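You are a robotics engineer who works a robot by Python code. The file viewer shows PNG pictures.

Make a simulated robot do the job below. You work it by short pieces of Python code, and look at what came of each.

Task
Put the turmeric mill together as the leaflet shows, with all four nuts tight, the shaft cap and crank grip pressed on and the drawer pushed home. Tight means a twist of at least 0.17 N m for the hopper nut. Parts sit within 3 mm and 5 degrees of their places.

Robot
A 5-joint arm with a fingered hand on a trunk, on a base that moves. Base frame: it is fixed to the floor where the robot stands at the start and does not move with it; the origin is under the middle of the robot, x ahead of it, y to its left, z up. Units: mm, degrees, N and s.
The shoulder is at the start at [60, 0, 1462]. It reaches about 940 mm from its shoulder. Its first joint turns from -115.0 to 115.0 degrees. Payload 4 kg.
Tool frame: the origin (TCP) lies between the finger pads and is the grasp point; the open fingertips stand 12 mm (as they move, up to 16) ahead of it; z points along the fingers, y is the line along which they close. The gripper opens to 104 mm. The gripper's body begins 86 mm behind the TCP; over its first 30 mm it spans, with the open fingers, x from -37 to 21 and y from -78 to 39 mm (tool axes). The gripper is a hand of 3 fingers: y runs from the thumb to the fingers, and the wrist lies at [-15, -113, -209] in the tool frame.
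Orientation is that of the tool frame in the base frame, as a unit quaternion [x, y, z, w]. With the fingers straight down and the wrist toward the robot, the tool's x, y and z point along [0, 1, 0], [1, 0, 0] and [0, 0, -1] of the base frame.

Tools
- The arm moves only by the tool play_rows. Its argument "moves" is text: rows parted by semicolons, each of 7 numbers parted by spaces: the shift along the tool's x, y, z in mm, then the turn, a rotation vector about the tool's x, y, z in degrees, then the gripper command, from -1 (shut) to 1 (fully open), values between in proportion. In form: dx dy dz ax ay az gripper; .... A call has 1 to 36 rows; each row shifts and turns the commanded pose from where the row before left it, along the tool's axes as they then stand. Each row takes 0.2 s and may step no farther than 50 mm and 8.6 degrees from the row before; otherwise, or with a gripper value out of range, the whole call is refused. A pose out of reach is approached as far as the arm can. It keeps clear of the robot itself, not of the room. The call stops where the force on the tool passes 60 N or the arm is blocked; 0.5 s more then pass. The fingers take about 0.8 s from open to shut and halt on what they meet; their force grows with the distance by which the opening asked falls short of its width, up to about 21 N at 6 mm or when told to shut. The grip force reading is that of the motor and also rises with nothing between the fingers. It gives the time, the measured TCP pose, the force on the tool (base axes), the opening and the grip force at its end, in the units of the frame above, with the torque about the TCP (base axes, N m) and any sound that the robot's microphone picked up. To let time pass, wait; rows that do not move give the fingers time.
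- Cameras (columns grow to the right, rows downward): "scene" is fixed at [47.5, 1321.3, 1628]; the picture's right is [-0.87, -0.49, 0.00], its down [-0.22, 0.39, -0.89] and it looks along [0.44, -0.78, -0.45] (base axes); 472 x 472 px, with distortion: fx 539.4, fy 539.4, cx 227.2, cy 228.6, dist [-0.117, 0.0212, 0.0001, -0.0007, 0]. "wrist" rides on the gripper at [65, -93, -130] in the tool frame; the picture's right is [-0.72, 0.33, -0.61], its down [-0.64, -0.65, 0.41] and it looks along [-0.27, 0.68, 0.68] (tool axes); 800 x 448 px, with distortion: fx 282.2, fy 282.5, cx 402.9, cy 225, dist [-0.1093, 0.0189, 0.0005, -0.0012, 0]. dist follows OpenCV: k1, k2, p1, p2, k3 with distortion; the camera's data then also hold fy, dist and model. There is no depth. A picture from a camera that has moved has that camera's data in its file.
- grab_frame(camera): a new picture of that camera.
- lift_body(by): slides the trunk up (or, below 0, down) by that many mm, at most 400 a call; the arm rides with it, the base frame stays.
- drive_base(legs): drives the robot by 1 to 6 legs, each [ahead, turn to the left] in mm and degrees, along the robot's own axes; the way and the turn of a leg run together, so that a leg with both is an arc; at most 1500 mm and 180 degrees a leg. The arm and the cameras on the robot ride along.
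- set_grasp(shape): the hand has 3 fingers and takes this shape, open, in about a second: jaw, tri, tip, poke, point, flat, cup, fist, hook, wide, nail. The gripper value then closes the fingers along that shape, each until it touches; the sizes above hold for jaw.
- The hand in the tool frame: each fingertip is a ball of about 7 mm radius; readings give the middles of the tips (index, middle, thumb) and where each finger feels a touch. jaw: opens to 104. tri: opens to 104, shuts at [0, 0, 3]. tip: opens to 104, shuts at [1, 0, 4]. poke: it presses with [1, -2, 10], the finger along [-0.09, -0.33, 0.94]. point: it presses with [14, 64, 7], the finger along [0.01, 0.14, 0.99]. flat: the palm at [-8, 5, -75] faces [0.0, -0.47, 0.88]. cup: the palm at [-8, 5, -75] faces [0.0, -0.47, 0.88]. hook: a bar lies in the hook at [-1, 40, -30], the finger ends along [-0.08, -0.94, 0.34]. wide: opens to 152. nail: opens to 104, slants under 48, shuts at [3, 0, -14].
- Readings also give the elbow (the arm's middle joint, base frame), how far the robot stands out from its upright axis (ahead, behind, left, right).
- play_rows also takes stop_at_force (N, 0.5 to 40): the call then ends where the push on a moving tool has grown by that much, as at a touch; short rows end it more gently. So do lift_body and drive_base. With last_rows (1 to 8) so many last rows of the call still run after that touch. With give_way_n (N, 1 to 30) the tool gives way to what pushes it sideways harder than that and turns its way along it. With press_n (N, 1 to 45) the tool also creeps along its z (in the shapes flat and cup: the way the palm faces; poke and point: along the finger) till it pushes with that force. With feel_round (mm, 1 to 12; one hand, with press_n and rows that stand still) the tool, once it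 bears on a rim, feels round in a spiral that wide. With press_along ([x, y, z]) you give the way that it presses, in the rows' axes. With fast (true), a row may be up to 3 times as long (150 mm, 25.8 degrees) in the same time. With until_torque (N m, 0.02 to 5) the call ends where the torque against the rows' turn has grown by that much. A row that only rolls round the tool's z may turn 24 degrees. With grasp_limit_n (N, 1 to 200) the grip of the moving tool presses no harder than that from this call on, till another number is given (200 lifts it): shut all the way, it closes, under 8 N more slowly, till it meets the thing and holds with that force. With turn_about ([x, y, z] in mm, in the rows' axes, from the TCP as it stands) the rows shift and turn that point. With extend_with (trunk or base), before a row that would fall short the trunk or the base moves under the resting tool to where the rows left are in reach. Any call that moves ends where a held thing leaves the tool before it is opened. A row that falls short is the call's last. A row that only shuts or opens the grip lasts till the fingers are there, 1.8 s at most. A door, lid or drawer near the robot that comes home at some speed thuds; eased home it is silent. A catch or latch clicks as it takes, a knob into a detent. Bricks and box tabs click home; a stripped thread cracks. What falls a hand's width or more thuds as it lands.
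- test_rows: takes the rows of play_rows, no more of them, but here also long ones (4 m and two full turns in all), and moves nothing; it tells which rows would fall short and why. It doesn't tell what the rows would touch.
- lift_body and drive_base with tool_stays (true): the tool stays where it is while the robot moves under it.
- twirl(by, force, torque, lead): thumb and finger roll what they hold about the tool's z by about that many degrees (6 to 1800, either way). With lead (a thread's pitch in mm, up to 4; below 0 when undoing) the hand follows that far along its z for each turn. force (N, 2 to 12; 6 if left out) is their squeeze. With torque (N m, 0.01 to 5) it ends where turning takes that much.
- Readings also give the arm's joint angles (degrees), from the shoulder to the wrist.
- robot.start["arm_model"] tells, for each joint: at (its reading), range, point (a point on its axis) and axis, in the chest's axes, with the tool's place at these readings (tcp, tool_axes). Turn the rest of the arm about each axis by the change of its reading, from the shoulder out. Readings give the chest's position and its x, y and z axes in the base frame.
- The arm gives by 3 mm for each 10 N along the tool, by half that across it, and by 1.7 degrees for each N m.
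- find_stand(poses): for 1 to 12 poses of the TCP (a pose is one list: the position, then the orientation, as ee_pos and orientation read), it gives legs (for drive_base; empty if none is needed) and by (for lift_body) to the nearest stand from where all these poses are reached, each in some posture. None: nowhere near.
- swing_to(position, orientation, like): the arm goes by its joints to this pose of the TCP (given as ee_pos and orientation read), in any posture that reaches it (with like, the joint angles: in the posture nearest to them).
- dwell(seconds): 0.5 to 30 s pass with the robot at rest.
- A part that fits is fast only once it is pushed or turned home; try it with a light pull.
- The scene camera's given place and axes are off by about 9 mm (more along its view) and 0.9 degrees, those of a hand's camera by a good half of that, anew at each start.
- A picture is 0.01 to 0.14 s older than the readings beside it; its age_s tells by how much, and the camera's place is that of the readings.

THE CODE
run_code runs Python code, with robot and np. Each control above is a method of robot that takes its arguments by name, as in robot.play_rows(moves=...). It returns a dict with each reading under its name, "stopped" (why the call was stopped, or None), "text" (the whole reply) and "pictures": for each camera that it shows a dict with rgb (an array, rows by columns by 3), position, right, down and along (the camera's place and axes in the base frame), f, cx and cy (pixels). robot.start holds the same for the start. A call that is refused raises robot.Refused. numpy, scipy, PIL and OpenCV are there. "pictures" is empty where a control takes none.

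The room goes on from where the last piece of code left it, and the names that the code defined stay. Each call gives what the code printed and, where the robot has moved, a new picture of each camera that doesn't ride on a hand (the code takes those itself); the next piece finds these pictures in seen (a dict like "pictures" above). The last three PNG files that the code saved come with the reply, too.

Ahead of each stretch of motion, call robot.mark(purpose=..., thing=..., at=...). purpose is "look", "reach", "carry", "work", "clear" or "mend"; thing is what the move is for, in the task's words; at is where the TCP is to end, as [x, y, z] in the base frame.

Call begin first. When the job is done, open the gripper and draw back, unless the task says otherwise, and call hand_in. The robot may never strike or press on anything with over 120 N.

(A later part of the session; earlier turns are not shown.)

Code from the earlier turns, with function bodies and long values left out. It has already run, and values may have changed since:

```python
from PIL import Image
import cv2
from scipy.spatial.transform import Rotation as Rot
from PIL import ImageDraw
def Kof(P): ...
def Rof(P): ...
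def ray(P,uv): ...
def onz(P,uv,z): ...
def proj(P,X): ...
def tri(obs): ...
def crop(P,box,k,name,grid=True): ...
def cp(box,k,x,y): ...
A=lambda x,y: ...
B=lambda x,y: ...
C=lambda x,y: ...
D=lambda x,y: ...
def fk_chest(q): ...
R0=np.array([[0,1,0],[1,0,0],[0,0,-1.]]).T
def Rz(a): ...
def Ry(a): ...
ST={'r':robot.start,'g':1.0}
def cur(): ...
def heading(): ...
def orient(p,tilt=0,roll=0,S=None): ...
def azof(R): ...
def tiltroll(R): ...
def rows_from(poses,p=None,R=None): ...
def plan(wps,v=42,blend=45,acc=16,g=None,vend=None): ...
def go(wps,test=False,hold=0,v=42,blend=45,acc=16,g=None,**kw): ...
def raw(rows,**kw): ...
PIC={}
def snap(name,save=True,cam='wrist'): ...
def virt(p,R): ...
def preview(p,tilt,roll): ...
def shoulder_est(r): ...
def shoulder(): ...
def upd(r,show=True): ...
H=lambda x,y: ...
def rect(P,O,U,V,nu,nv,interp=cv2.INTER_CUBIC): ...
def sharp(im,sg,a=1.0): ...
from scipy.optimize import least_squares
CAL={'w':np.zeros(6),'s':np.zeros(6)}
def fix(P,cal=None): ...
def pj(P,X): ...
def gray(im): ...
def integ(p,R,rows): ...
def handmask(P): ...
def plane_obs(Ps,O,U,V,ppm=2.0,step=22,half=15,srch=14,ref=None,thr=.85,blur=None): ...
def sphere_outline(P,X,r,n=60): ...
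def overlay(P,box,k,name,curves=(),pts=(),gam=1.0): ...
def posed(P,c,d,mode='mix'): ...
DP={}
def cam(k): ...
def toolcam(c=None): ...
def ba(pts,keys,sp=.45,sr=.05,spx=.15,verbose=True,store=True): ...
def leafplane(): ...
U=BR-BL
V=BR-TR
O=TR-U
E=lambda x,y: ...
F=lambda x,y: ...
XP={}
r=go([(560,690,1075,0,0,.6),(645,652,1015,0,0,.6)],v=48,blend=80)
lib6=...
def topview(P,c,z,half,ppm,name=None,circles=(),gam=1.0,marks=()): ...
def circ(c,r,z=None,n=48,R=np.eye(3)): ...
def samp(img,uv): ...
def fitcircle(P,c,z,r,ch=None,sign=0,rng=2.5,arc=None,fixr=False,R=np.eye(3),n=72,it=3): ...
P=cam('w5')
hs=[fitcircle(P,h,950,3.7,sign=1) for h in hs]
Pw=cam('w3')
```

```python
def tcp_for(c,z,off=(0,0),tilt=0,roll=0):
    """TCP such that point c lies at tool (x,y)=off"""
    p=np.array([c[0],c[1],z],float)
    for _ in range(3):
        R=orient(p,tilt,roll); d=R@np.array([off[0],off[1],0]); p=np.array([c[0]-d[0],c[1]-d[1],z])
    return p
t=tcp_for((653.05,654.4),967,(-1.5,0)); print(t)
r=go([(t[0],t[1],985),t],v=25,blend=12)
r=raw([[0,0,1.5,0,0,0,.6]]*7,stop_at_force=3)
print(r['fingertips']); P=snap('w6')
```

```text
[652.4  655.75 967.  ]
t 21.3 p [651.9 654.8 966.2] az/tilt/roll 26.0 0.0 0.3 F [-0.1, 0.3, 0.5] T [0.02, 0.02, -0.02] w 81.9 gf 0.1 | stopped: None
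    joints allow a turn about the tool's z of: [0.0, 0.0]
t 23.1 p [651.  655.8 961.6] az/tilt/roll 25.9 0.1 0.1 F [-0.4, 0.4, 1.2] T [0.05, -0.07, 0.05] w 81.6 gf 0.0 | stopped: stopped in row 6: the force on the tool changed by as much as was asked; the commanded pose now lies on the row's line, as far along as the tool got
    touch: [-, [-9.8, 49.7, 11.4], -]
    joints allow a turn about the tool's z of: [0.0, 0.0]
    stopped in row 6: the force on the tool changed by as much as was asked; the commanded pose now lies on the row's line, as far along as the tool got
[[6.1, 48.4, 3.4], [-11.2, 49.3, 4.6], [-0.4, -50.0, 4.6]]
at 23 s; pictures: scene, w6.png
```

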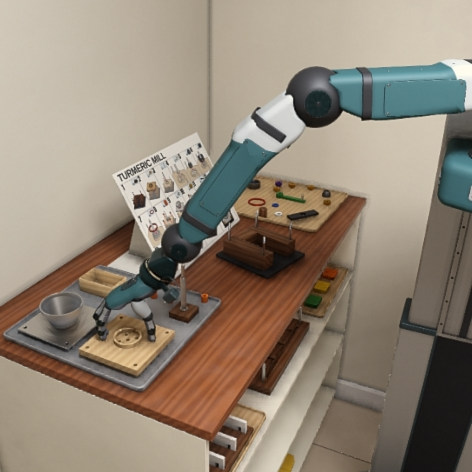

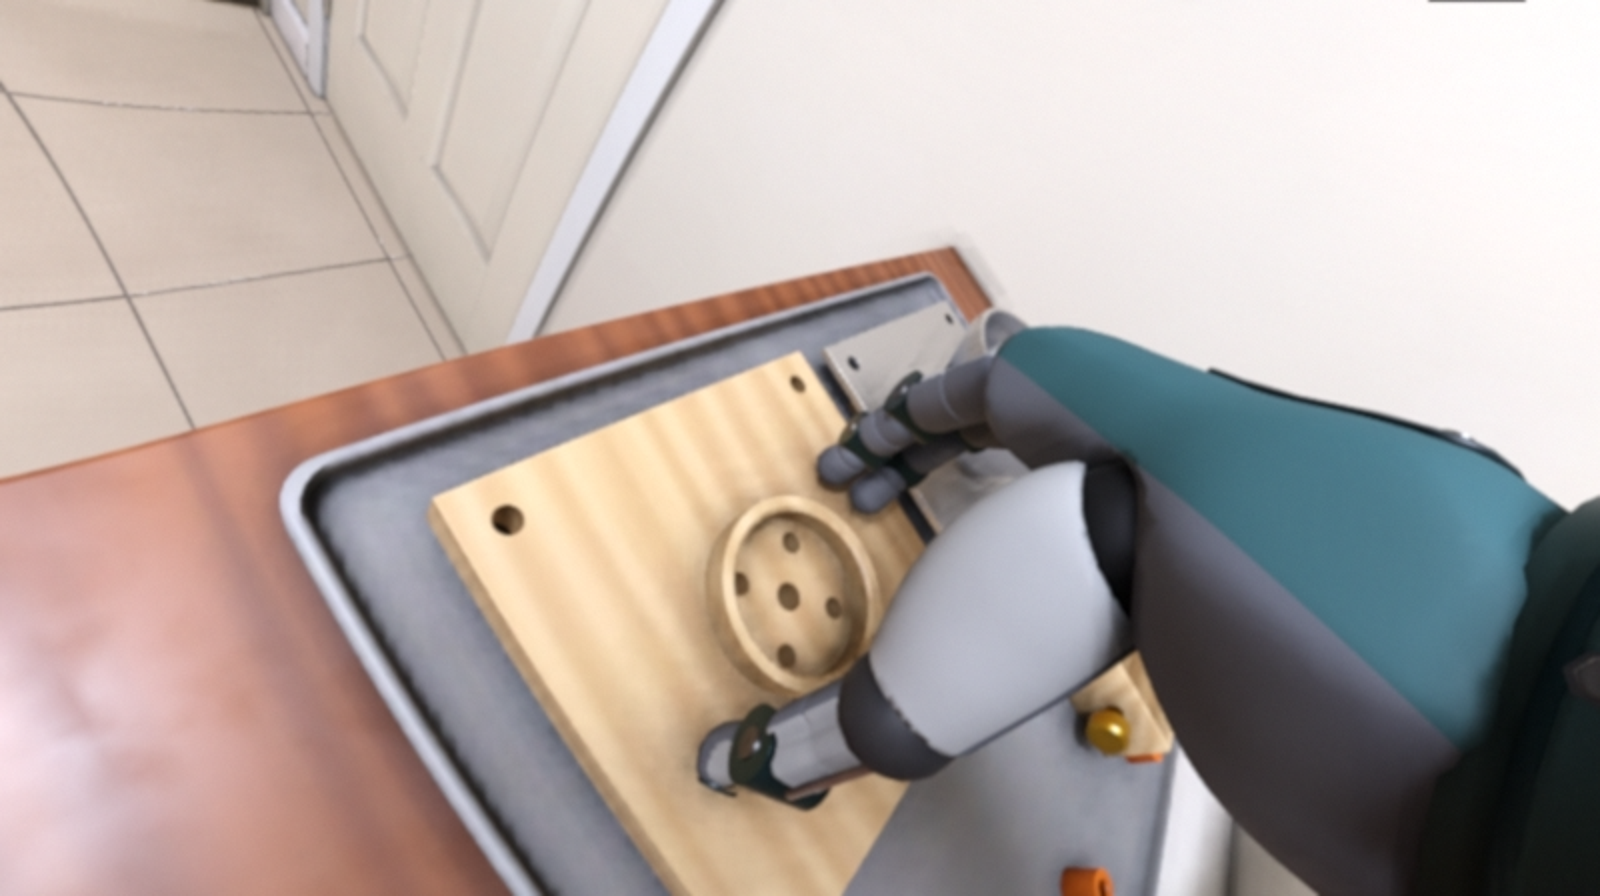

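```python
def tview(k):
    """camera of picture k in a tool-fixed frame with z up (x ahead = tool y, y left = tool x)"""
    Q=toolcam(); Q['rgb']=PIC[k]['rgb']; Q['position']=R0@Q['position']
    for a in ('right','down','along'): Q[a]=R0@Q[a]
    return Q
T=tview('w6'); print(fitcircle(T,onz(T,H(788,596),-11.4),-11.4,4.1,sign=1))
r=raw([[0,0,0,0,0,0,.35],[0,0,0,0,0,0,-1],[0,0,0,0,0,0,-1],[0,0,0,0,0,0,-1]])
print(r['fingertips']); P=snap('w7')
```

```text
[-0.02 -1.95  4.14  0.06 72.  ]
t 24.4 p [651.1 656.2 961.6] az/tilt/roll 26.0 0.0 0.3 F [0.8, -0.4, 1.4] T [0.05, -0.04, 0.02] w 48.8 gf 21.3 | stopped: None
    mean force: [-0.23, -0.08, 1.13]
    touch: [[3.3, 29.7, 4.0], [-9.7, 28.1, 3.0], [-0.4, -26.8, 3.0]]
    joints allow a turn about the tool's z of: [0.0, 0.0]
[[6.0, 33.5, 3.7], [-11.2, 32.5, 2.4], [-0.2, -31.1, 3.4]]
at 24 s; pictures: scene, w7.png
```

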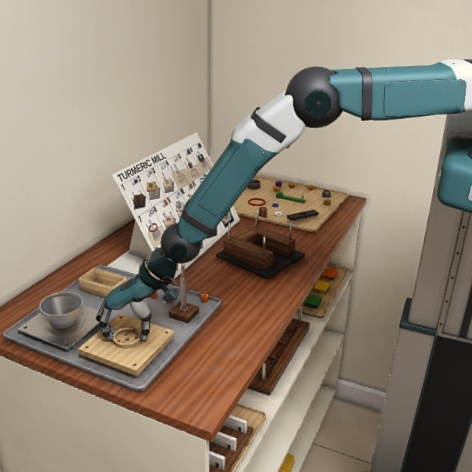

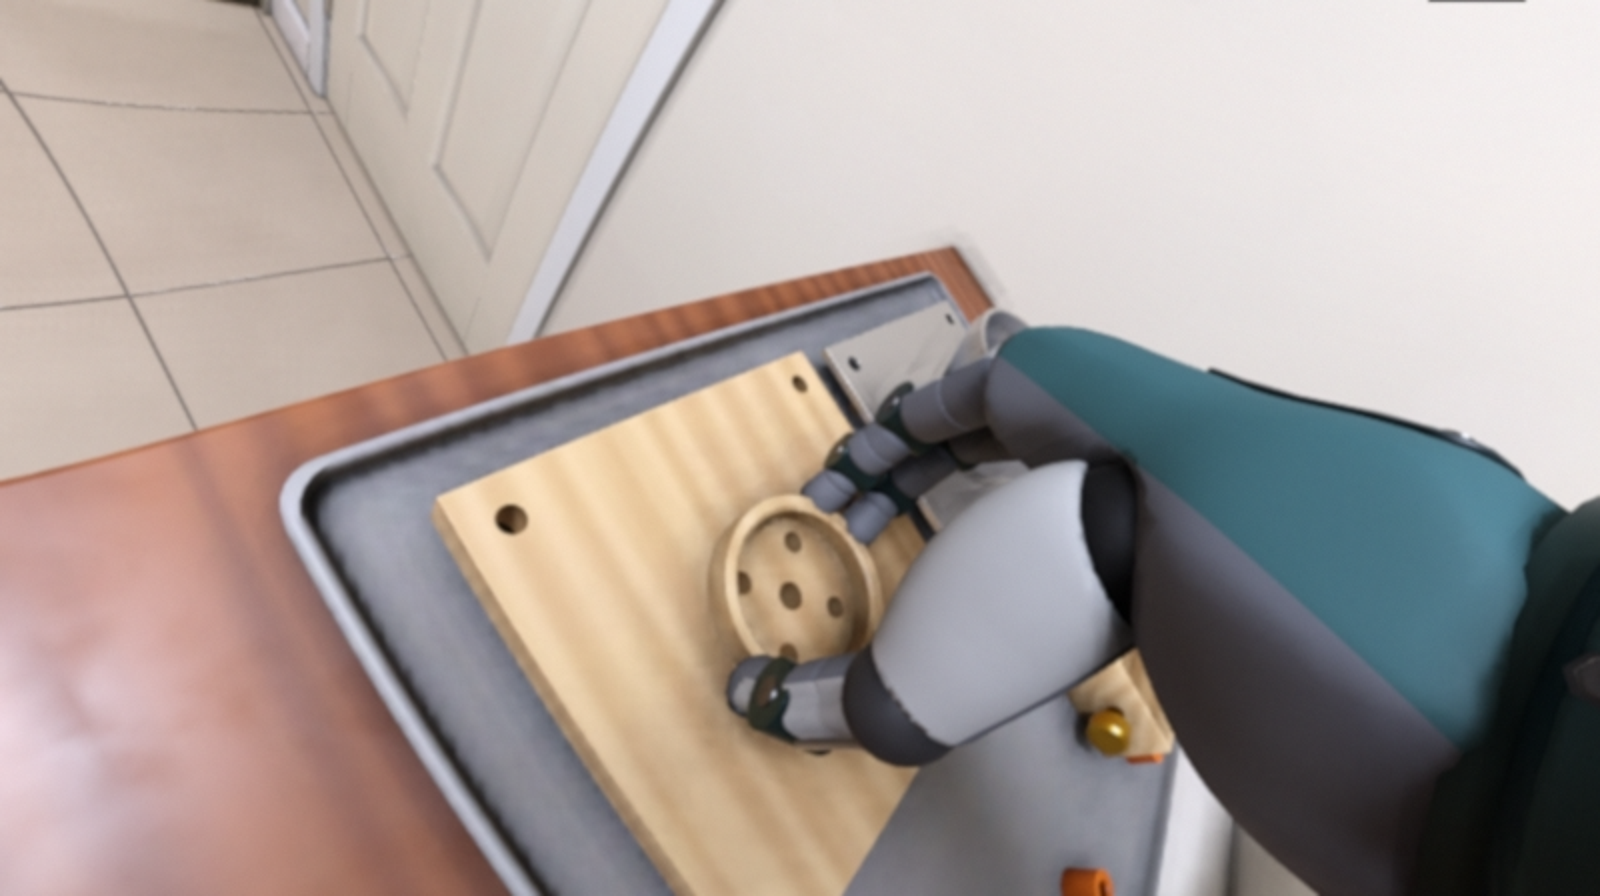

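```python
robot.mark(purpose='carry',thing='wooden deck plate',at=[603,150,997])
p,_=cur()
r=go([(p[0],p[1],1010),(615,625,1098)],v=26,acc=7,hold=2)
print(r['fingertips']); P=snap('w8')
```

```text
t 26.9 p [ 617.1  624.1 1098.4] az/tilt/roll 24.8 0.1 -0.2 F [0.1, -0.2, -2.2] T [-0.03, 0.01, -0.03] w 47.5 gf 21.1 | stopped: None
    mean force: [-0.07, 0.16, -1.94]
    touch: [[3.9, 28.7, 4.0], [-10.1, 28.2, 3.1], [0.3, -26.9, 3.4]]
    joints allow a turn about the tool's z of: [0.0, 0.0]
[[5.5, 31.4, 4.7], [-11.5, 33.5, 4.6], [-0.2, -31.1, 3.4]]
at 27 s; pictures: scene, w8.png
```

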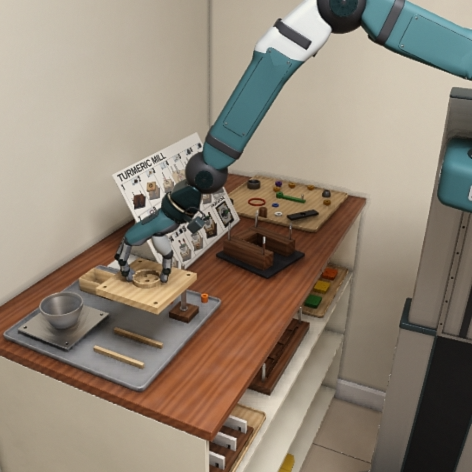

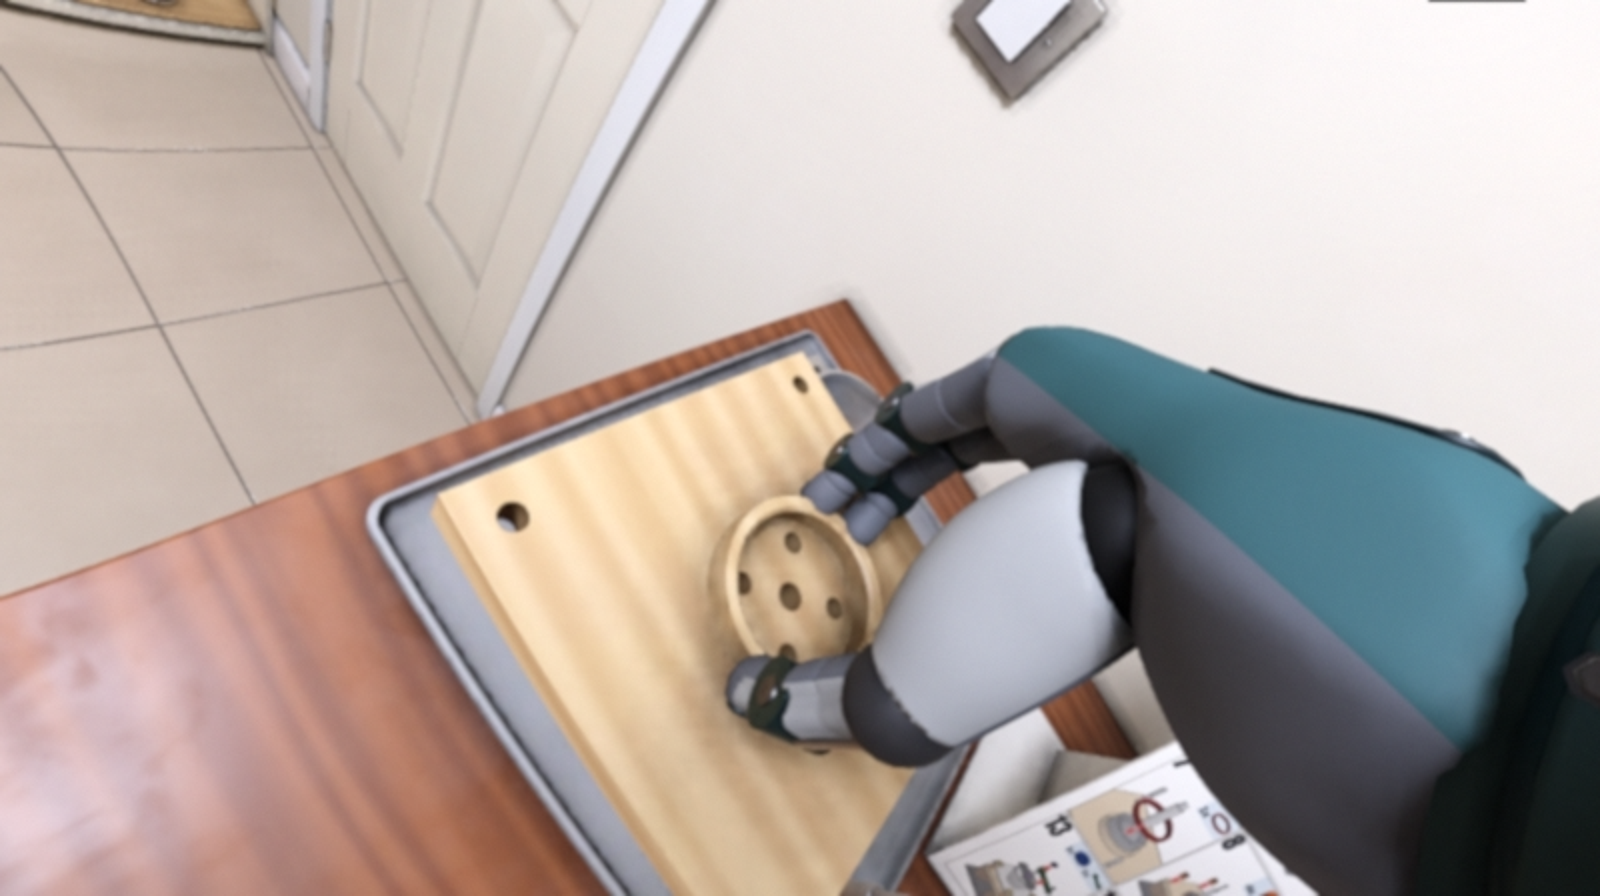

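```python
lib7=r'''
from scipy.ndimage import spline_filter, map_coordinates
_SF={}
def chan(P,ch):
    key=(id(P['rgb']),tuple(ch))
    if key not in _SF: _SF[key]=(spline_filter(P['rgb'].astype(np.float32)@np.array(ch,np.float32)),P['rgb'])
    return _SF[key][0]
LUM=(.3,.5,.2)
def efit(model,x0,sd,rngs=(3,2,1.5,1.2),spx=.25,show=False):
    """model(x)-> list of (camera, 3D polyline, sign, channel). sign>0: brighter on the right of travel in the picture."""
    x=np.array(x0,float); x0=x.copy(); sd=np.array(sd,float)
    for rng in rngs:
        obs=[]
        for P,X,sg,ch in model(x):
            uv=pj(P,X); t=np.gradient(uv,axis=0); t/=np.linalg.norm(t,axis=1)[:,None]+1e-9; n=np.c_[-t[:,1],t[:,0]]
            s_=np.linspace(-rng,rng,int(rng*16)+1); q=uv[:,None]+n[:,None]*s_[None,:,None]
            g=np.gradient(samp(chan(P,ch),q),s_,axis=1); g=np.abs(g) if sg==0 else g*sg
            i=g.argmax(1); w=g.max(1); h,wd=P['rgb'].shape[:2]
            ok=(i>0)&(i<len(s_)-1)&(w>1.5)&(uv[:,0]>2)&(uv[:,0]<wd-3)&(uv[:,1]>2)&(uv[:,1]<h-3)
            obs.append((ok,n,uv+n*s_[i][:,None],np.clip(w/10,.3,1)))
        def f(x):
            r=np.concatenate([(np.sum((pj(P,X)-e)*n,1)*w)[ok] for (P,X,sg,ch),(ok,n,e,w) in zip(model(x),obs)])/spx
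            r=np.sign(r)*np.sqrt(2*np.log1p(r*r/2))
            return np.concatenate([r,(x-x0)/sd])
        sol=least_squares(f,x,x_scale=np.minimum(sd,1)); x=sol.x
    cov=np.linalg.inv(sol.jac.T@sol.jac); r=sol.fun[:-len(x)]
    if show: print('fit',np.round(x,2).tolist(),'sd',np.round(np.sqrt(np.diag(cov)),2).tolist(),'med %.2f'%(np.median(abs(r))*spx),'n %d/%d'%(len(r),sum(len(o[0]) for o in obs)))
    return x
def arc(c,r,a0=0,a1=360,step=10):
    t=np.radians(np.linspace(a0,a1,max(4,int(abs(a1-a0)/step)+1))); return np.array(c,float)+np.c_[np.cos(t),np.sin(t),0*t]*r
def seg(a,b,n=20): return np.linspace(np.array(a,float),np.array(b,float),n)
def pose6(x): return np.array(x[:3]),Rot.from_rotvec(np.radians([x[3],x[4],0])).as_matrix()@Rz(x[5])
def drawfit(model,x,P,name,k=None,pad=15,gam=1.0,box=None):
    cs=[pj(Q,X) for Q,X,_,_ in model(x) if Q['rgb'] is P['rgb']]; a=np.vstack(cs)
    if box is None: box=(max(a[:,0].min()-pad,0),max(a[:,1].min()-pad,0),min(a[:,0].max()+pad,P['rgb'].shape[1]),min(a[:,1].max()+pad,P['rgb'].shape[0]))
    if k is None: k=int(np.clip(1000/max(box[2]-box[0],box[3]-box[1]),2,14))
    return overlay(P,box,k,name,cs,gam=gam)
'''
exec(lib7); open('lib7.py','w').write(lib7)
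# counter-clockwise arcs seen from above: right of travel = outside
def deck_curves():
    c=[(arc((-58,58,0),3.5,step=15),1),(arc((58,58,0),3.5,step=20),1),(arc((0,0,0),4.1,step=20),1),(arc((12.6,12.6,0),3.2,step=30),1),(arc((12.6,-12.6,0),3.2,step=30),1),
       (seg((66,70,0),(-66,70,0),40),-1),(seg((70,48,0),(70,68,0),8),-1),(seg((-70,66,0),(-70,-10,0),20),-1)]
    return c
def deck_model(T):
    def m(x):
        t,R=pose6(x); return [(T,c@R.T+t,sg,LUM) for c,sg in deck_curves()]
    return m
for k in ('w6','w7','w8'):
    T=tview(k); x=efit(deck_model(T),[0,-2,-11.4,0,0,-22.4],[3,3,1,2,2,3],rngs=(4,3,2,1.5),show=True)
DK=x; drawfit(deck_model(T),x,T,'a.png')
```

```text
fit [-0.14, -1.92, -11.3, 0.24, -0.04, -22.18] sd [0.05, 0.02, 0.08, 0.11, 0.06, 0.03] med 0.12 n 157/157
fit [0.57, -2.46, -11.36, 0.18, -0.18, -22.21] sd [0.05, 0.02, 0.08, 0.11, 0.06, 0.03] med 0.12 n 157/157
fit [0.28, -2.51, -11.4, 1.3, 0.1, -22.43] sd [0.05, 0.02, 0.08, 0.11, 0.06, 0.03] med 0.12 n 157/157
at 27 s; pictures: a.png
```

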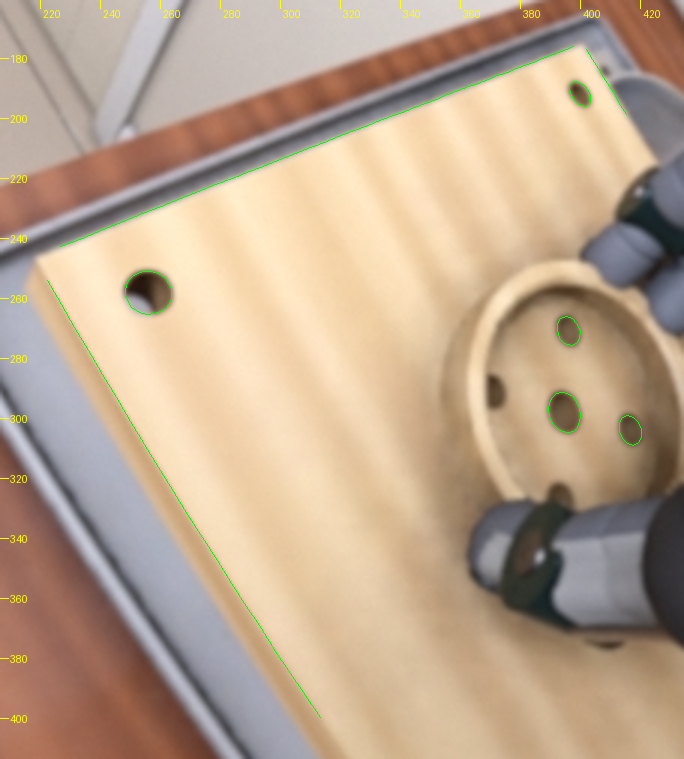

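```python
def cyl(P,a,b,r,n=12,ch=LUM,signs=(0,0)):
    a,b=np.array(a,float),np.array(b,float); ax=(b-a)/np.linalg.norm(b-a); v=P['position']-a; v=v-ax*(v@ax); L=np.linalg.norm(v); v/=L; s_=np.cross(ax,v)
    o=v*r*r/L; w=s_*r*np.sqrt(1-(r/L)**2)
    return [(P,seg(a+o+w,b+o+w,n),signs[0],ch),(P,seg(a+o-w,b+o-w,n),signs[1],ch)]
RED=(.8,.2,0)
def mill_model(x):
    t=np.array(x[:3]);R=Rz(x[3]); hw,iw,bk,rs=x[4:8]; T_=lambda X:np.array(X,float)@R.T+t; out=[]
    P=cam('w1')
    for a,b in [((-66,hw,0),(-45,hw,0)),((-30,hw,0),(60,hw,0)),((-66,iw,0),(bk-3,iw,0)),((-66,-iw,0),(bk-10,-iw,0)),((bk,iw-3,0),(bk,-iw+3,0)),((-hw,iw,-3),(-hw,iw,-33)),((-hw,hw,-10),(-hw,hw,-33))]:
        out.append((P,T_(seg(a,b)),0,RED))
    for sx,sy in [(-1,1),(-1,-1)]: out+=cyl(P,T_((58*sx,58*sy,35)),T_((58*sx,58*sy,46)),rs,8)
    P=cam('w2')
    out+=cyl(P,T_((58,58,35)),T_((58,58,46)),rs,12)
    for a,b in [((bk+3,iw,0),(hw-3,iw,0)),((bk+3,-iw,0),(hw-3,-iw,0)),((hw,25,0),(hw,-25,0)),((bk,iw-3,0),(bk,10,0)),((30,hw,0),(45,hw,0))]: out.append((P,T_(seg(a,b)),0,RED))
    P=cam('w0')
    for a,b in [((-66,iw,0),(bk-3,iw,0)),((-hw,-iw-2,0),(-hw,-hw+2,0)),((-hw,iw,-3),(-hw,iw,-33)),((-hw,-iw,-3),(-hw,-iw,-33)),((-hw,hw,-10),(-hw,hw,-33))]: out.append((P,T_(seg(a,b)),0,RED))
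    return out
MX=efit(mill_model,[603.4,150.2,972.5,-12,70,31,32,3],[2,2,2,1,.1,1,2,.2],show=True)
drawfit(mill_model,MX,cam('w1'),'a.png');drawfit(mill_model,MX,cam('w2'),'b.png')
def leg_for(c,az,off=(0,0)):
    """straight leg after which the tool, z down with c at tool (x,y)=off, has this azimuth"""
    h=np.radians(heading()); u=np.array([np.cos(h),np.sin(h),0]); S=shoulder()
    from scipy.optimize import brentq
    def f(L):
        p=np.array([c[0],c[1],0.])-Rz(az)@np.array([off[1],off[0],0]); return azof(orient(p,0,0,S+u*L))-az
    L=brentq(f,-700,700); return L,S+u*L
print(leg_for(MX,MX[3]-DK[5],(DK[1],DK[0])))
```

```text
fit [603.26, 150.8, 971.35, -11.95, 69.76, 29.94, 31.42, 3.01] sd [0.03, 0.03, 0.08, 0.02, 0.02, 0.03, 0.03, 0.02] med 0.26 n 348/396
(-306.05290246489267, array([  74.79,   40.2 , 1461.81]))
at 27 s; pictures: a.png, b.png
```

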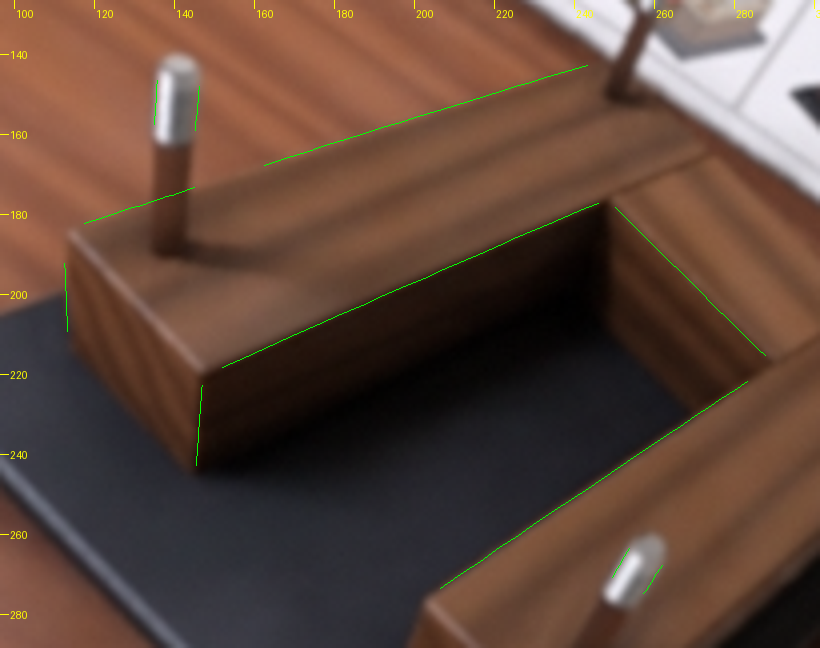

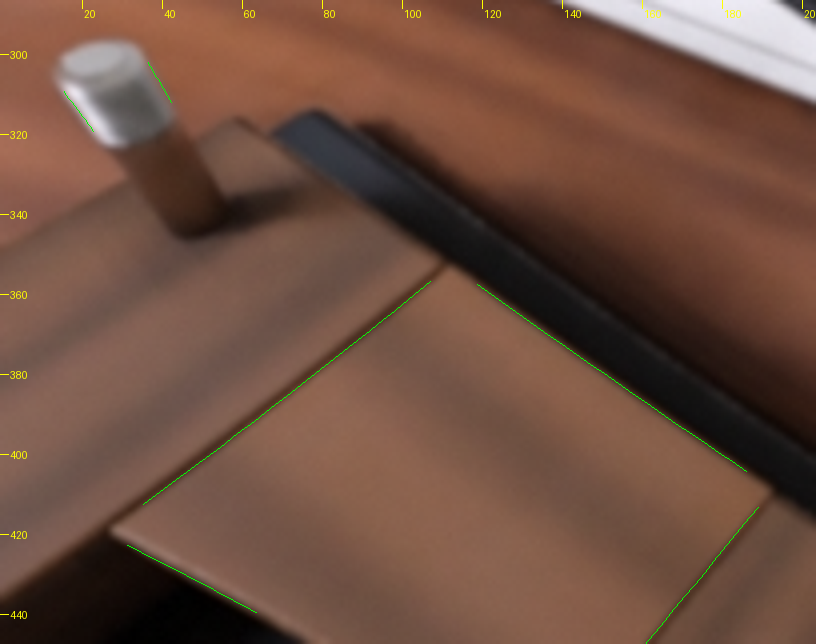

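```python
r=upd(robot.drive_base(legs=[[-306,0]])); print(r['robot x, y, heading'],r['chest position'],shoulder(),heading())
P=snap('w9'); T=tview('w9'); DK=efit(deck_model(T),DK,[3,3,1,2,2,3],rngs=(4,3,2,1.5),show=True)
print(leg_for(MX,MX[3]-DK[5],(DK[1],DK[0])))
```

```text
t 29.1 p [ 643.8  323.6 1097.2] az/tilt/roll 24.8 0.1 -0.2 F [0.2, 0.3, -2.9] T [-0.02, 0.0, -0.03] w 47.5 gf 21.4 | stopped: None
    touch: [[3.5, 28.8, 3.9], [-9.7, 28.6, 3.4], [-0.6, -25.8, 3.3]]
[83.5, -16.2, 95.2] [79.1, -14.6, 1462.0] [  74.7    45.01 1461.91] 95.19235398860148
fit [0.3, -2.5, -11.47, 1.46, 0.14, -22.46] sd [0.05, 0.02, 0.08, 0.11, 0.07, 0.03] med 0.12 n 153/157
(-5.040246785283213, array([  75.16,   39.99, 1461.91]))
at 29 s; pictures: scene, w9.png
```

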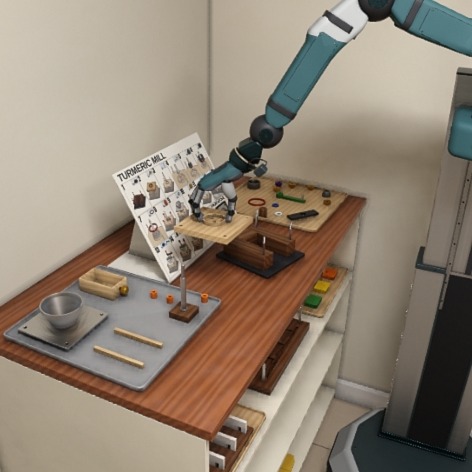

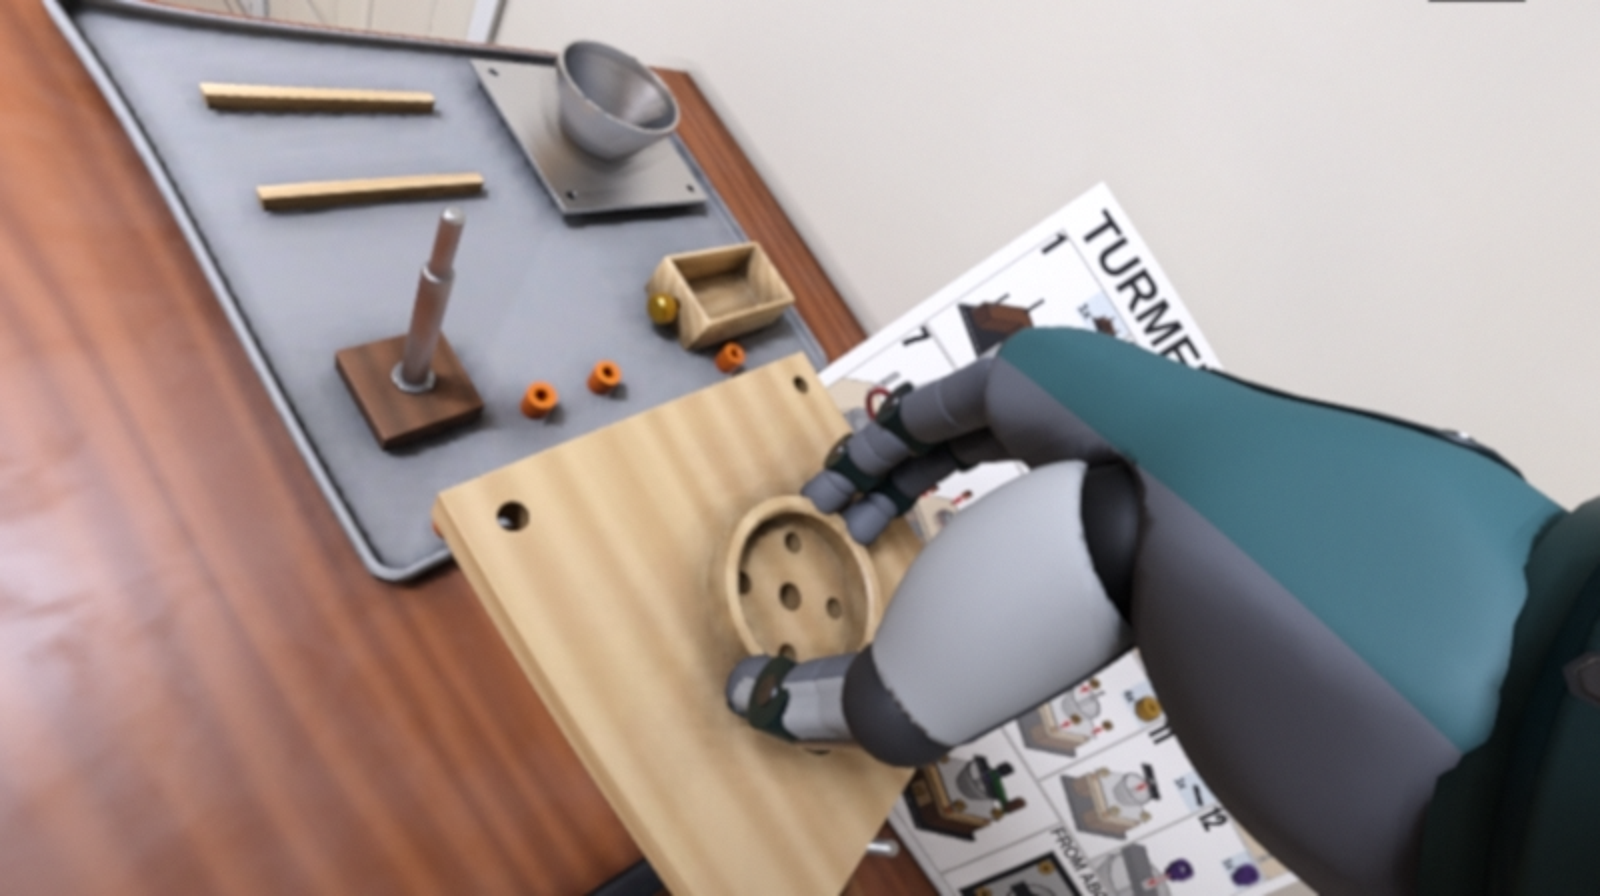

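```python
lib8=r'''
def held_world(x,p=None,R=None):
    if p is None: p,R=cur()
    t,Ro=pose6(x); M=R@R0.T; return p+M@t,M@Ro
def yawof(R): return np.degrees(np.arctan2(R[1,0]-R[0,1],R[0,0]+R[1,1]))
def solve_place(x,c,yaw=None,wy=10):
    """tool (x,y,z,tilt,roll) that puts the held thing (pose x in tview frame) at c, level, with this yaw"""
    def f(v):
        t,Ro=held_world(x,v[:3],orient(v[:3],v[3],v[4]))
        return np.concatenate([(t-c)*10,np.degrees(Ro[:2,2]),[0 if yaw is None else wy*((yawof(Ro)-yaw+180)%360-180)]])
    s_=least_squares(f,[*c,0,0]); return s_.x,s_.fun[3:]
'''
exec(lib8); open('lib8.py','w').write(lib8)
DKc=DK.copy(); DKc[3]-=.2
v,e=solve_place(DKc,np.array([MX[0],MX[1],1022+6+12]),MX[3]); print(v,e)
r=go([(v[0],v[1]+15,1085,v[3],v[4]),v],v=30,acc=9,blend=30)
P=snap('w10'); print(held_world(DKc)[0],yawof(held_world(DKc)[1]))
```

```text
[ 602.47  153.28 1051.45    0.14   -0.61] [ 0.16 -0.88  0.06]
t 31.5 p [ 601.3  151.7 1052.8] az/tilt/roll 10.2 -0.0 -0.3 F [-0.4, 0.1, -1.6] T [0.01, 0.0, 0.02] w 47.4 gf 20.9 | stopped: None
    touch: [[4.1, 28.2, 4.1], [-11.3, 28.6, 3.9], [-0.2, -27.7, 2.0]]
    joints allow a turn about the tool's z of: [0.0, 0.0]
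[ 602.06  149.26 1041.34] -11.99439210125724
at 32 s; pictures: scene, w10.png
```

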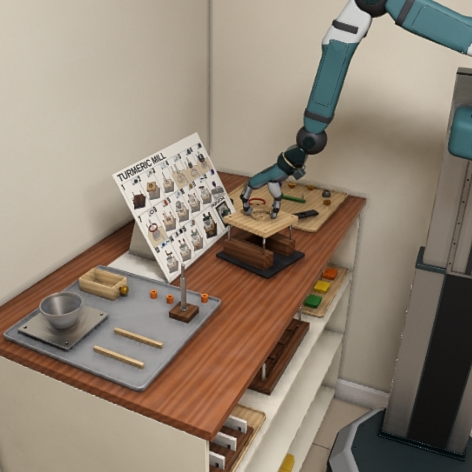

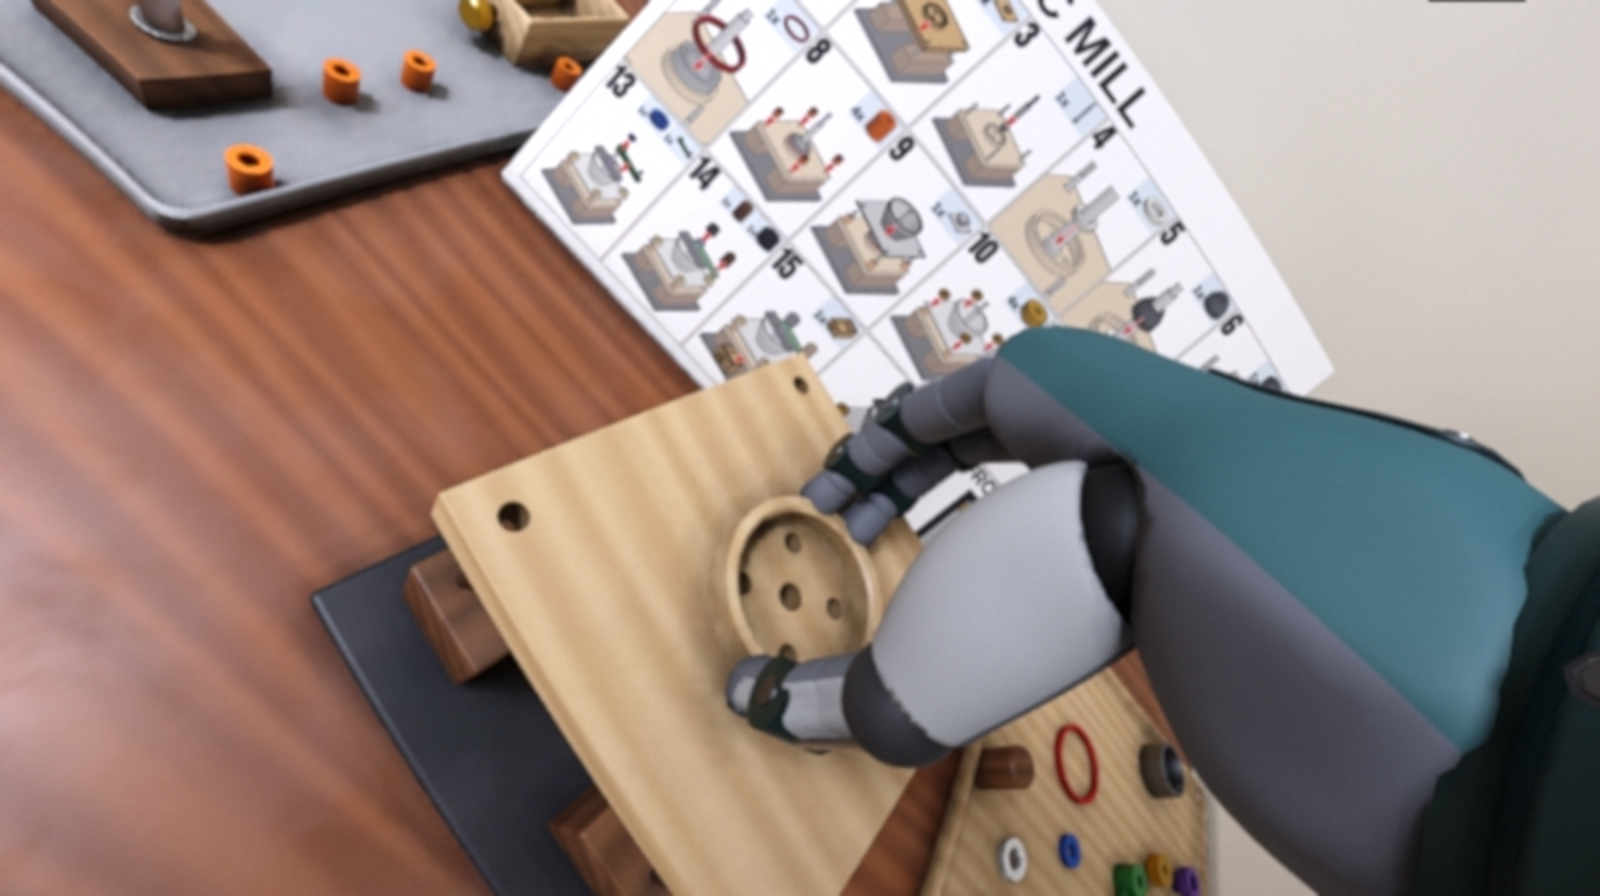

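```python
WK=['w0','w1','w2','w3','w5','w6','w9','w10']
LP=plane_obs({k:cam(k) for k in ['w0','w1','w2','w3','w10','w9','s0']},O,U,V,srch=4,thr=.88)
def hole_uv(k,X,r,sign=1,rng=2.0):
    P=cam(k); f=fitcircle(P,X,X[2],r,sign=sign,rng=rng); return pj(P,np.array([f[0],f[1],X[2]])),f
EX=[]
for X_,r_,ks in [((591.5,708.8,950.2),3.5,['w5','w6','s0']),((707.4,715.5,950.2),3.5,['w3','w5','w6','s0']),((714.5,599.5,950.2),3.5,['w3','s0']),((653,654,950.2),4.1,['w5','w6','s0']),((598.7,592.7,950.2),3.5,['w5','s0'])]:
    EX.append((np.array(X_),{k:hole_uv(k,X_,r_,rng=3)[0] for k in ks},.3))
X=ba(LP+EX,WK+['s0']); print(X[-5:])
MX=efit(mill_model,MX,[2,2,2,1,.1,1,2,.2],show=True)
T=tview('w10'); DK=efit(deck_model(T),DK,[3,3,1,2,2,3],show=True)
def true_pose(k):
    P=cam(k); Tc=toolcam(); Mw=np.array([P['right'],P['down'],P['along']]).T; Mt=np.array([Tc['right'],Tc['down'],Tc['along']]).T
    R=Mw@Mt.T; return P['position']-R@Tc['position'],R
t,Ro=held_world(DK,*true_pose('w10')); print(t,yawof(Ro),np.degrees(Ro[:2,2]),true_pose('w10')[0])
def mill10(x):
    t=np.array(x[:3]);R=Rz(x[3]); hw,iw=70,30; T_=lambda X:np.array(X,float)@R.T+t; P=cam('w10')
    return [(P,T_(seg(a,b)),0,RED) for a,b in [((-69,hw,0),(-55,hw,0)),((-hw,hw,-3),(-hw,hw,-33)),((-hw,iw,-39),(-hw,hw,-39)),((-66,iw,0),(-55,iw,0)),((-hw,-iw,-3),(-hw,-iw,-35)),((-hw,-iw,-39),(-hw,-60,-39))]]
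drawfit(mill10,MX,cam('w10'),'a.png',gam=.7)
```

```text
cost 177.6 w [-2.46, -4.16, 6.52, 0.33, -0.19, -0.07] sd [0.64, 0.67, 1.11, 0.07, 0.08, 0.05] s [-6.76, -2.14, -5.97, 0.93, 0.46, -0.64]
   w0 186 med px 0.06 [-0.32, -0.13, 0.09, 0.04, 0.01, 0.0]
   w1 157 med px 0.04 [0.43, 0.12, -0.12, -0.05, -0.0, -0.03]
   w2 140 med px 0.05 [-0.02, -0.14, -0.14, 0.01, -0.03, -0.02]
   w3 63 med px 0.03 [-0.17, 0.19, 0.33, 0.0, -0.01, 0.04]
   w5 4 med px 0.07 [0.02, -0.57, 0.15, -0.02, -0.01, -0.02]
   w6 3 med px 0.07 [0.13, 0.21, -0.11, 0.0, 0.0, 0.0]
   w9 3 med px 0.02 [-0.02, 0.32, -0.01, 0.0, 0.0, 0.02]
   w10 100 med px 0.03 [-0.05, -0.03, -0.22, 0.01, 0.03, 0.01]
   s0 176 med px 0.08 [0.0, 0.0, 0.0, 0.0, 0.0, 0.0]
[[591.34 708.09 950.32]
 [707.21 715.39 950.54]
 [714.35 599.37 950.47]
 [653.01 653.72 950.24]
 [598.91 591.66 949.49]]
fit [603.19, 150.94, 971.47, -11.9, 69.76, 29.97, 31.4, 3.01] sd [0.03, 0.03, 0.07, 0.02, 0.02, 0.03, 0.03, 0.02] med 0.26 n 350/396
fit [0.13, -2.59, -11.17, 1.44, 0.2, -22.46] sd [0.05, 0.02, 0.08, 0.11, 0.07, 0.04] med 0.08 n 144/157
[ 601.46  149.71 1041.09] -12.096308969029115 [ 0.42 -1.27] [ 600.86  152.26 1052.26]
at 32 s; pictures: a.png
```

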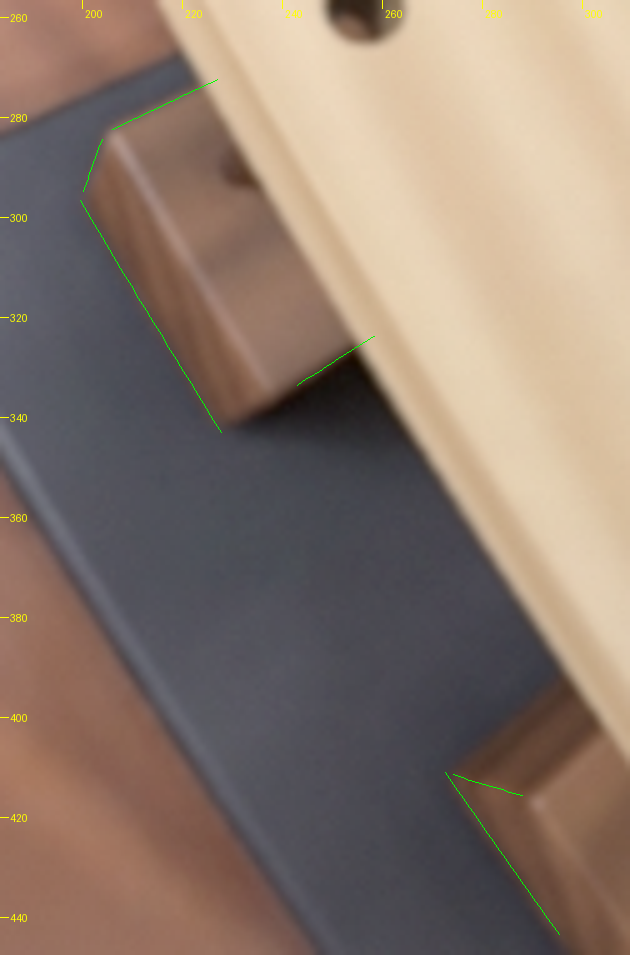

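```python
lib9=r'''
def relrows(ds,g=None,dt=None):
    """world shifts (dx,dy,dz[,dtilt,droll]) -> rows that keep the pose feasible"""
    p,R=cur(); t,ro=tiltroll(R); R=orient(p,t,ro); g=ST['g'] if g is None else g; rows=[]
    for d in ds:
        d=list(d)+[0,0,g][len(d)-3:]; q=p+np.array(d[:3]); t+=d[3]; ro+=d[4]; Q=orient(q,t,ro); g=d[5]
        rows.append([*(R.T@(q-p)),*np.degrees(Rot.from_matrix(R.T@Q).as_rotvec()),g]); p,R=q,Q
    return rows
def rel(ds,g=None,**kw): return raw(relrows(ds,g),**kw)
REF={}
def make_ref(keys,ppm=2.0):
    lu,lv=np.linalg.norm(U),np.linalg.norm(V); nu,nv=int(lu*ppm),int(lv*ppm)
    a,b=np.meshgrid((np.arange(nu)+.5)/nu,(np.arange(nv)+.5)/nv); X=REF['O']+a[...,None]*REF['U']+b[...,None]*REF['V']
    acc=np.zeros((nv,nu));ws=np.zeros((nv,nu))
    for k in keys:
        P=cam(k); g=gray(rect(P,REF['O'],REF['U'],REF['V'],nu,nv)); Q=dict(P); m=np.full(P['rgb'].shape,255,np.uint8); m[handmask(P)>0]=0; m[:3]=0;m[-3:]=0;m[:,:3]=0;m[:,-3:]=0
        if k=='w10': cv2.fillPoly(m,[np.array([(210,245),(403,170),(470,280),(400,448),(300,448)],np.int32)],0)
        Q['rgb']=m; w=(rect(Q,REF['O'],REF['U'],REF['V'],nu,nv,cv2.INTER_NEAREST)[...,0]>0).astype(np.float32)
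        w=cv2.GaussianBlur(cv2.erode(w,np.ones((13,13))),(0,0),2)*(200/np.linalg.norm(X-P['position'],axis=2))**6
        acc+=w*g; ws+=w
    REF['img']=(acc/(ws+1e-12)).astype(np.float32); REF['ppm']=ppm
def leaf_matches(P,half=13,step=14,srch=4,thr=.9):
    G0=REF['img']; nv,nu=G0.shape; ppm=REF['ppm']; O_,U_,V_=REF['O'],REF['U'],REF['V']
    G=gray(rect(P,O_,U_,V_,nu,nv)); h=int(half*ppm); sr=int(srch*ppm); out=[]
    Gb={}
    for cy in range(h+sr+1,nv-h-sr-1,int(step*ppm)):
        for cx in range(h+sr+1,nu-h-sr-1,int(step*ppm)):
            X=O_+U_*(cx+.5)/nu+V_*(cy+.5)/nv
            if (X-P['position'])@P['along']<50: continue
            uv=pj(P,X)
            if not(12<uv[0]<788 and 12<uv[1]<436): continue
            sg=int(np.clip(np.linalg.norm(X-P['position'])/130,1,4))
            if sg not in Gb: Gb[sg]=cv2.GaussianBlur(G0,(0,0),sg*.6)
            T=Gb[sg][cy-h:cy+h+1,cx-h:cx+h+1]; gx,gy=np.gradient(T)
            if np.linalg.eigvalsh(np.array([[np.mean(gx*gx),np.mean(gx*gy)],[np.mean(gx*gy),np.mean(gy*gy)]]))[0]<2: continue
            Wd=G[cy-h-sr:cy+h+sr+1,cx-h-sr:cx+h+sr+1]
            if Wd.min()<=0: continue
            c=cv2.matchTemplate(Wd,T,cv2.TM_CCOEFF_NORMED); _,mx,_,(i,j)=cv2.minMaxLoc(c)
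            if mx<thr or i in(0,2*sr) or j in(0,2*sr): continue
            di=.5*(c[j,i-1]-c[j,i+1])/(c[j,i-1]-2*c[j,i]+c[j,i+1]); dj=.5*(c[j-1,i]-c[j+1,i])/(c[j-1,i]-2*c[j,i]+c[j+1,i])
            out.append((X,pj(P,O_+U_*(cx-sr+i+di+.5)/nu+V_*(cy-sr+j+dj+.5)/nv)))
    return out
def locate(k,show=True):
    DP[k]=np.zeros(6); m=leaf_matches(cam(k))
    if len(m)<5:
        if show: print('leaflet not seen')
        return
    X=np.array([a for a,b in m]); uv=np.array([b for a,b in m])
    def f(d):
        r=(pj(posed(PIC[k],CAL['w'],d),X)-uv).ravel()/.2; return np.concatenate([np.sign(r)*np.sqrt(2*np.log1p(r*r/2)),d[:3]/.5,d[3:]/.05])
    s_=least_squares(f,np.zeros(6),x_scale=[1,1,1,.1,.1,.1]); DP[k]=s_.x
    if show: print('leaflet',len(m),'med %.2f'%(np.median(abs(s_.fun[:-6]))*.2),'d',np.round(s_.x,2).tolist(),'TCP',true_pose(k)[0])
'''
exec(lib9); open('lib9.py','w').write(lib9)
Xl=X[:len(LP)]; c0=np.median(Xl,0); 
for _ in range(4):
    n_=np.linalg.svd(Xl-Xl.mean(0))[2][2]; d_=(Xl-Xl.mean(0))@n_; Xl=Xl[abs(d_)<2.5*d_.std()]
c0=Xl.mean(0); print('plane sd',d_.std())
pr=lambda q:q-n_*((q-c0)@n_)
REF['O']=pr(O);REF['U']=pr(O+U)-pr(O);REF['V']=pr(O+V)-pr(O)
make_ref(['w1','w2','w3','w10','w0']); Image.fromarray(REF['img'].astype(np.uint8)).save('a.png')
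print(DP['w10']); locate('w10')
print('FL base in w10',onz(cam('w10'),(231.3,289.8),972),np.array(MX[:3])+Rz(MX[3])@[-58,58,0])
r=rel([(1.0,.5,-1.5,0,-.1),(1.0,.45,-1.5,0,-.1),(0,0,0)])
P=snap('w11',False); locate('w11'); T=tview('w11'); DK=efit(deck_model(T),DK,[3,3,1,2,2,3],show=True)
t,Ro=held_world(DK,*true_pose('w11')); print(t,yawof(Ro),np.degrees(Ro[:2,2]))
```

```text
plane sd 0.16449500499134054
[-0.05 -0.03 -0.22  0.01  0.03  0.01]
leaflet 255 med 0.02 d [-0.06, -0.11, -0.3, 0.02, 0.02, 0.02] TCP [ 600.88  152.22 1052.19]
FL base in w10 [558.09 219.94 972.  ] [558.4  219.65 971.47]
t 32.2 p [ 604.1  153.2 1049.7] az/tilt/roll 10.4 -0.1 -0.1 F [0.1, 0.3, -2.3] T [0.03, 0.02, 0.0] w 47.4 gf 21.4 | stopped: None
    touch: [[3.6, 27.6, 2.9], [-10.4, 27.8, 2.4], [0.1, -27.7, 2.4]]
    joints allow a turn about the tool's z of: [0.0, 0.0]
leaflet 252 med 0.04 d [-0.05, -0.35, -0.63, -0.0, 0.01, -0.01] TCP [ 603.72  153.33 1049.  ]
fit [0.03, -2.55, -11.17, 1.35, 0.1, -22.39] sd [0.06, 0.02, 0.08, 0.12, 0.07, 0.04] med 0.16 n 143/157
[ 604.22  150.81 1037.84] -11.959683579678256 [ 0.32 -1.22]
at 32 s; pictures: scene, a.png
```

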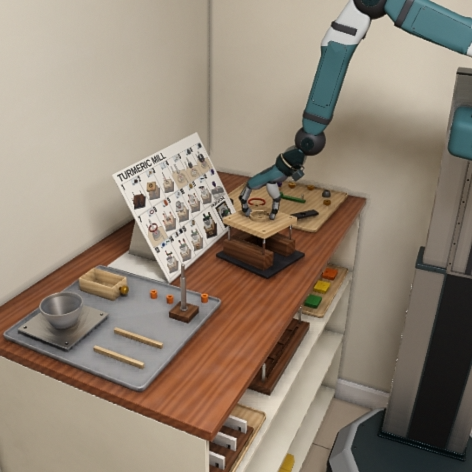

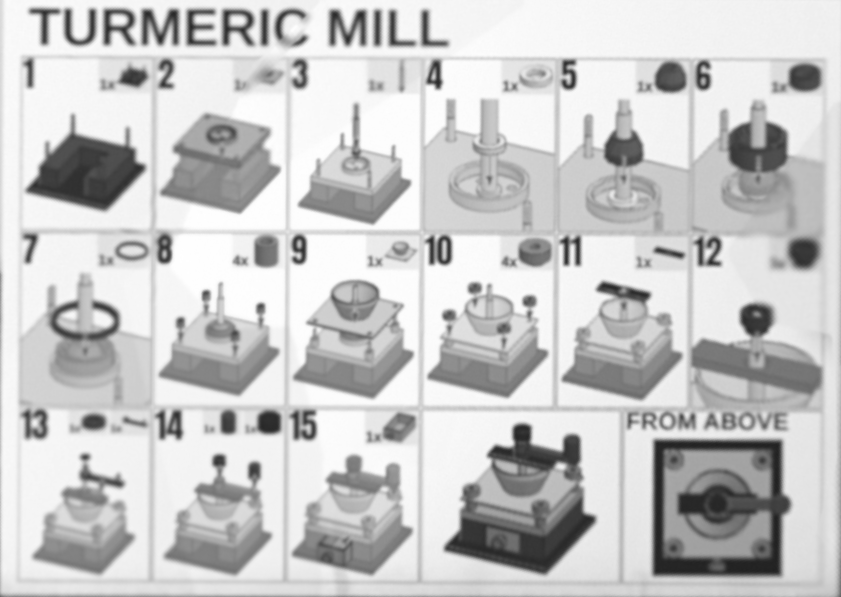

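```python
r=rel([(-.9,-.1,-1)]+[(0,0,-1.5)]*5+[(0,0,-3)]*3,stop_at_force=4)
P=snap('w12'); locate('w12'); T=tview('w12'); DK=efit(deck_model(T),DK,[3,3,1,2,2,3],show=True)
t,Ro=held_world(DK,*true_pose('w12')); print(t,yawof(Ro),np.degrees(Ro[:2,2]))
```

```text
t 34.4 p [ 602.2  151.7 1031.9] az/tilt/roll 10.3 0.1 -0.6 F [0.5, -0.4, -2.2] T [0.0, 0.05, 0.02] w 47.4 gf 21.3 | stopped: None
    touch: [[2.4, 27.7, 4.1], [-10.1, 27.6, 3.0], [-0.7, -26.8, 2.9]]
    joints allow a turn about the tool's z of: [0.0, 0.0]
leaflet 245 med 0.03 d [0.18, -0.07, 0.25, -0.05, -0.03, 0.01] TCP [ 602.64  152.91 1031.83]
fit [0.01, -2.55, -11.15, 1.37, -0.08, -22.56] sd [0.05, 0.02, 0.08, 0.11, 0.08, 0.04] med 0.15 n 141/157
[ 603.16  150.35 1020.69] -11.794048334724398 [-0.   -1.04]
at 34 s; pictures: scene, w12.png
```

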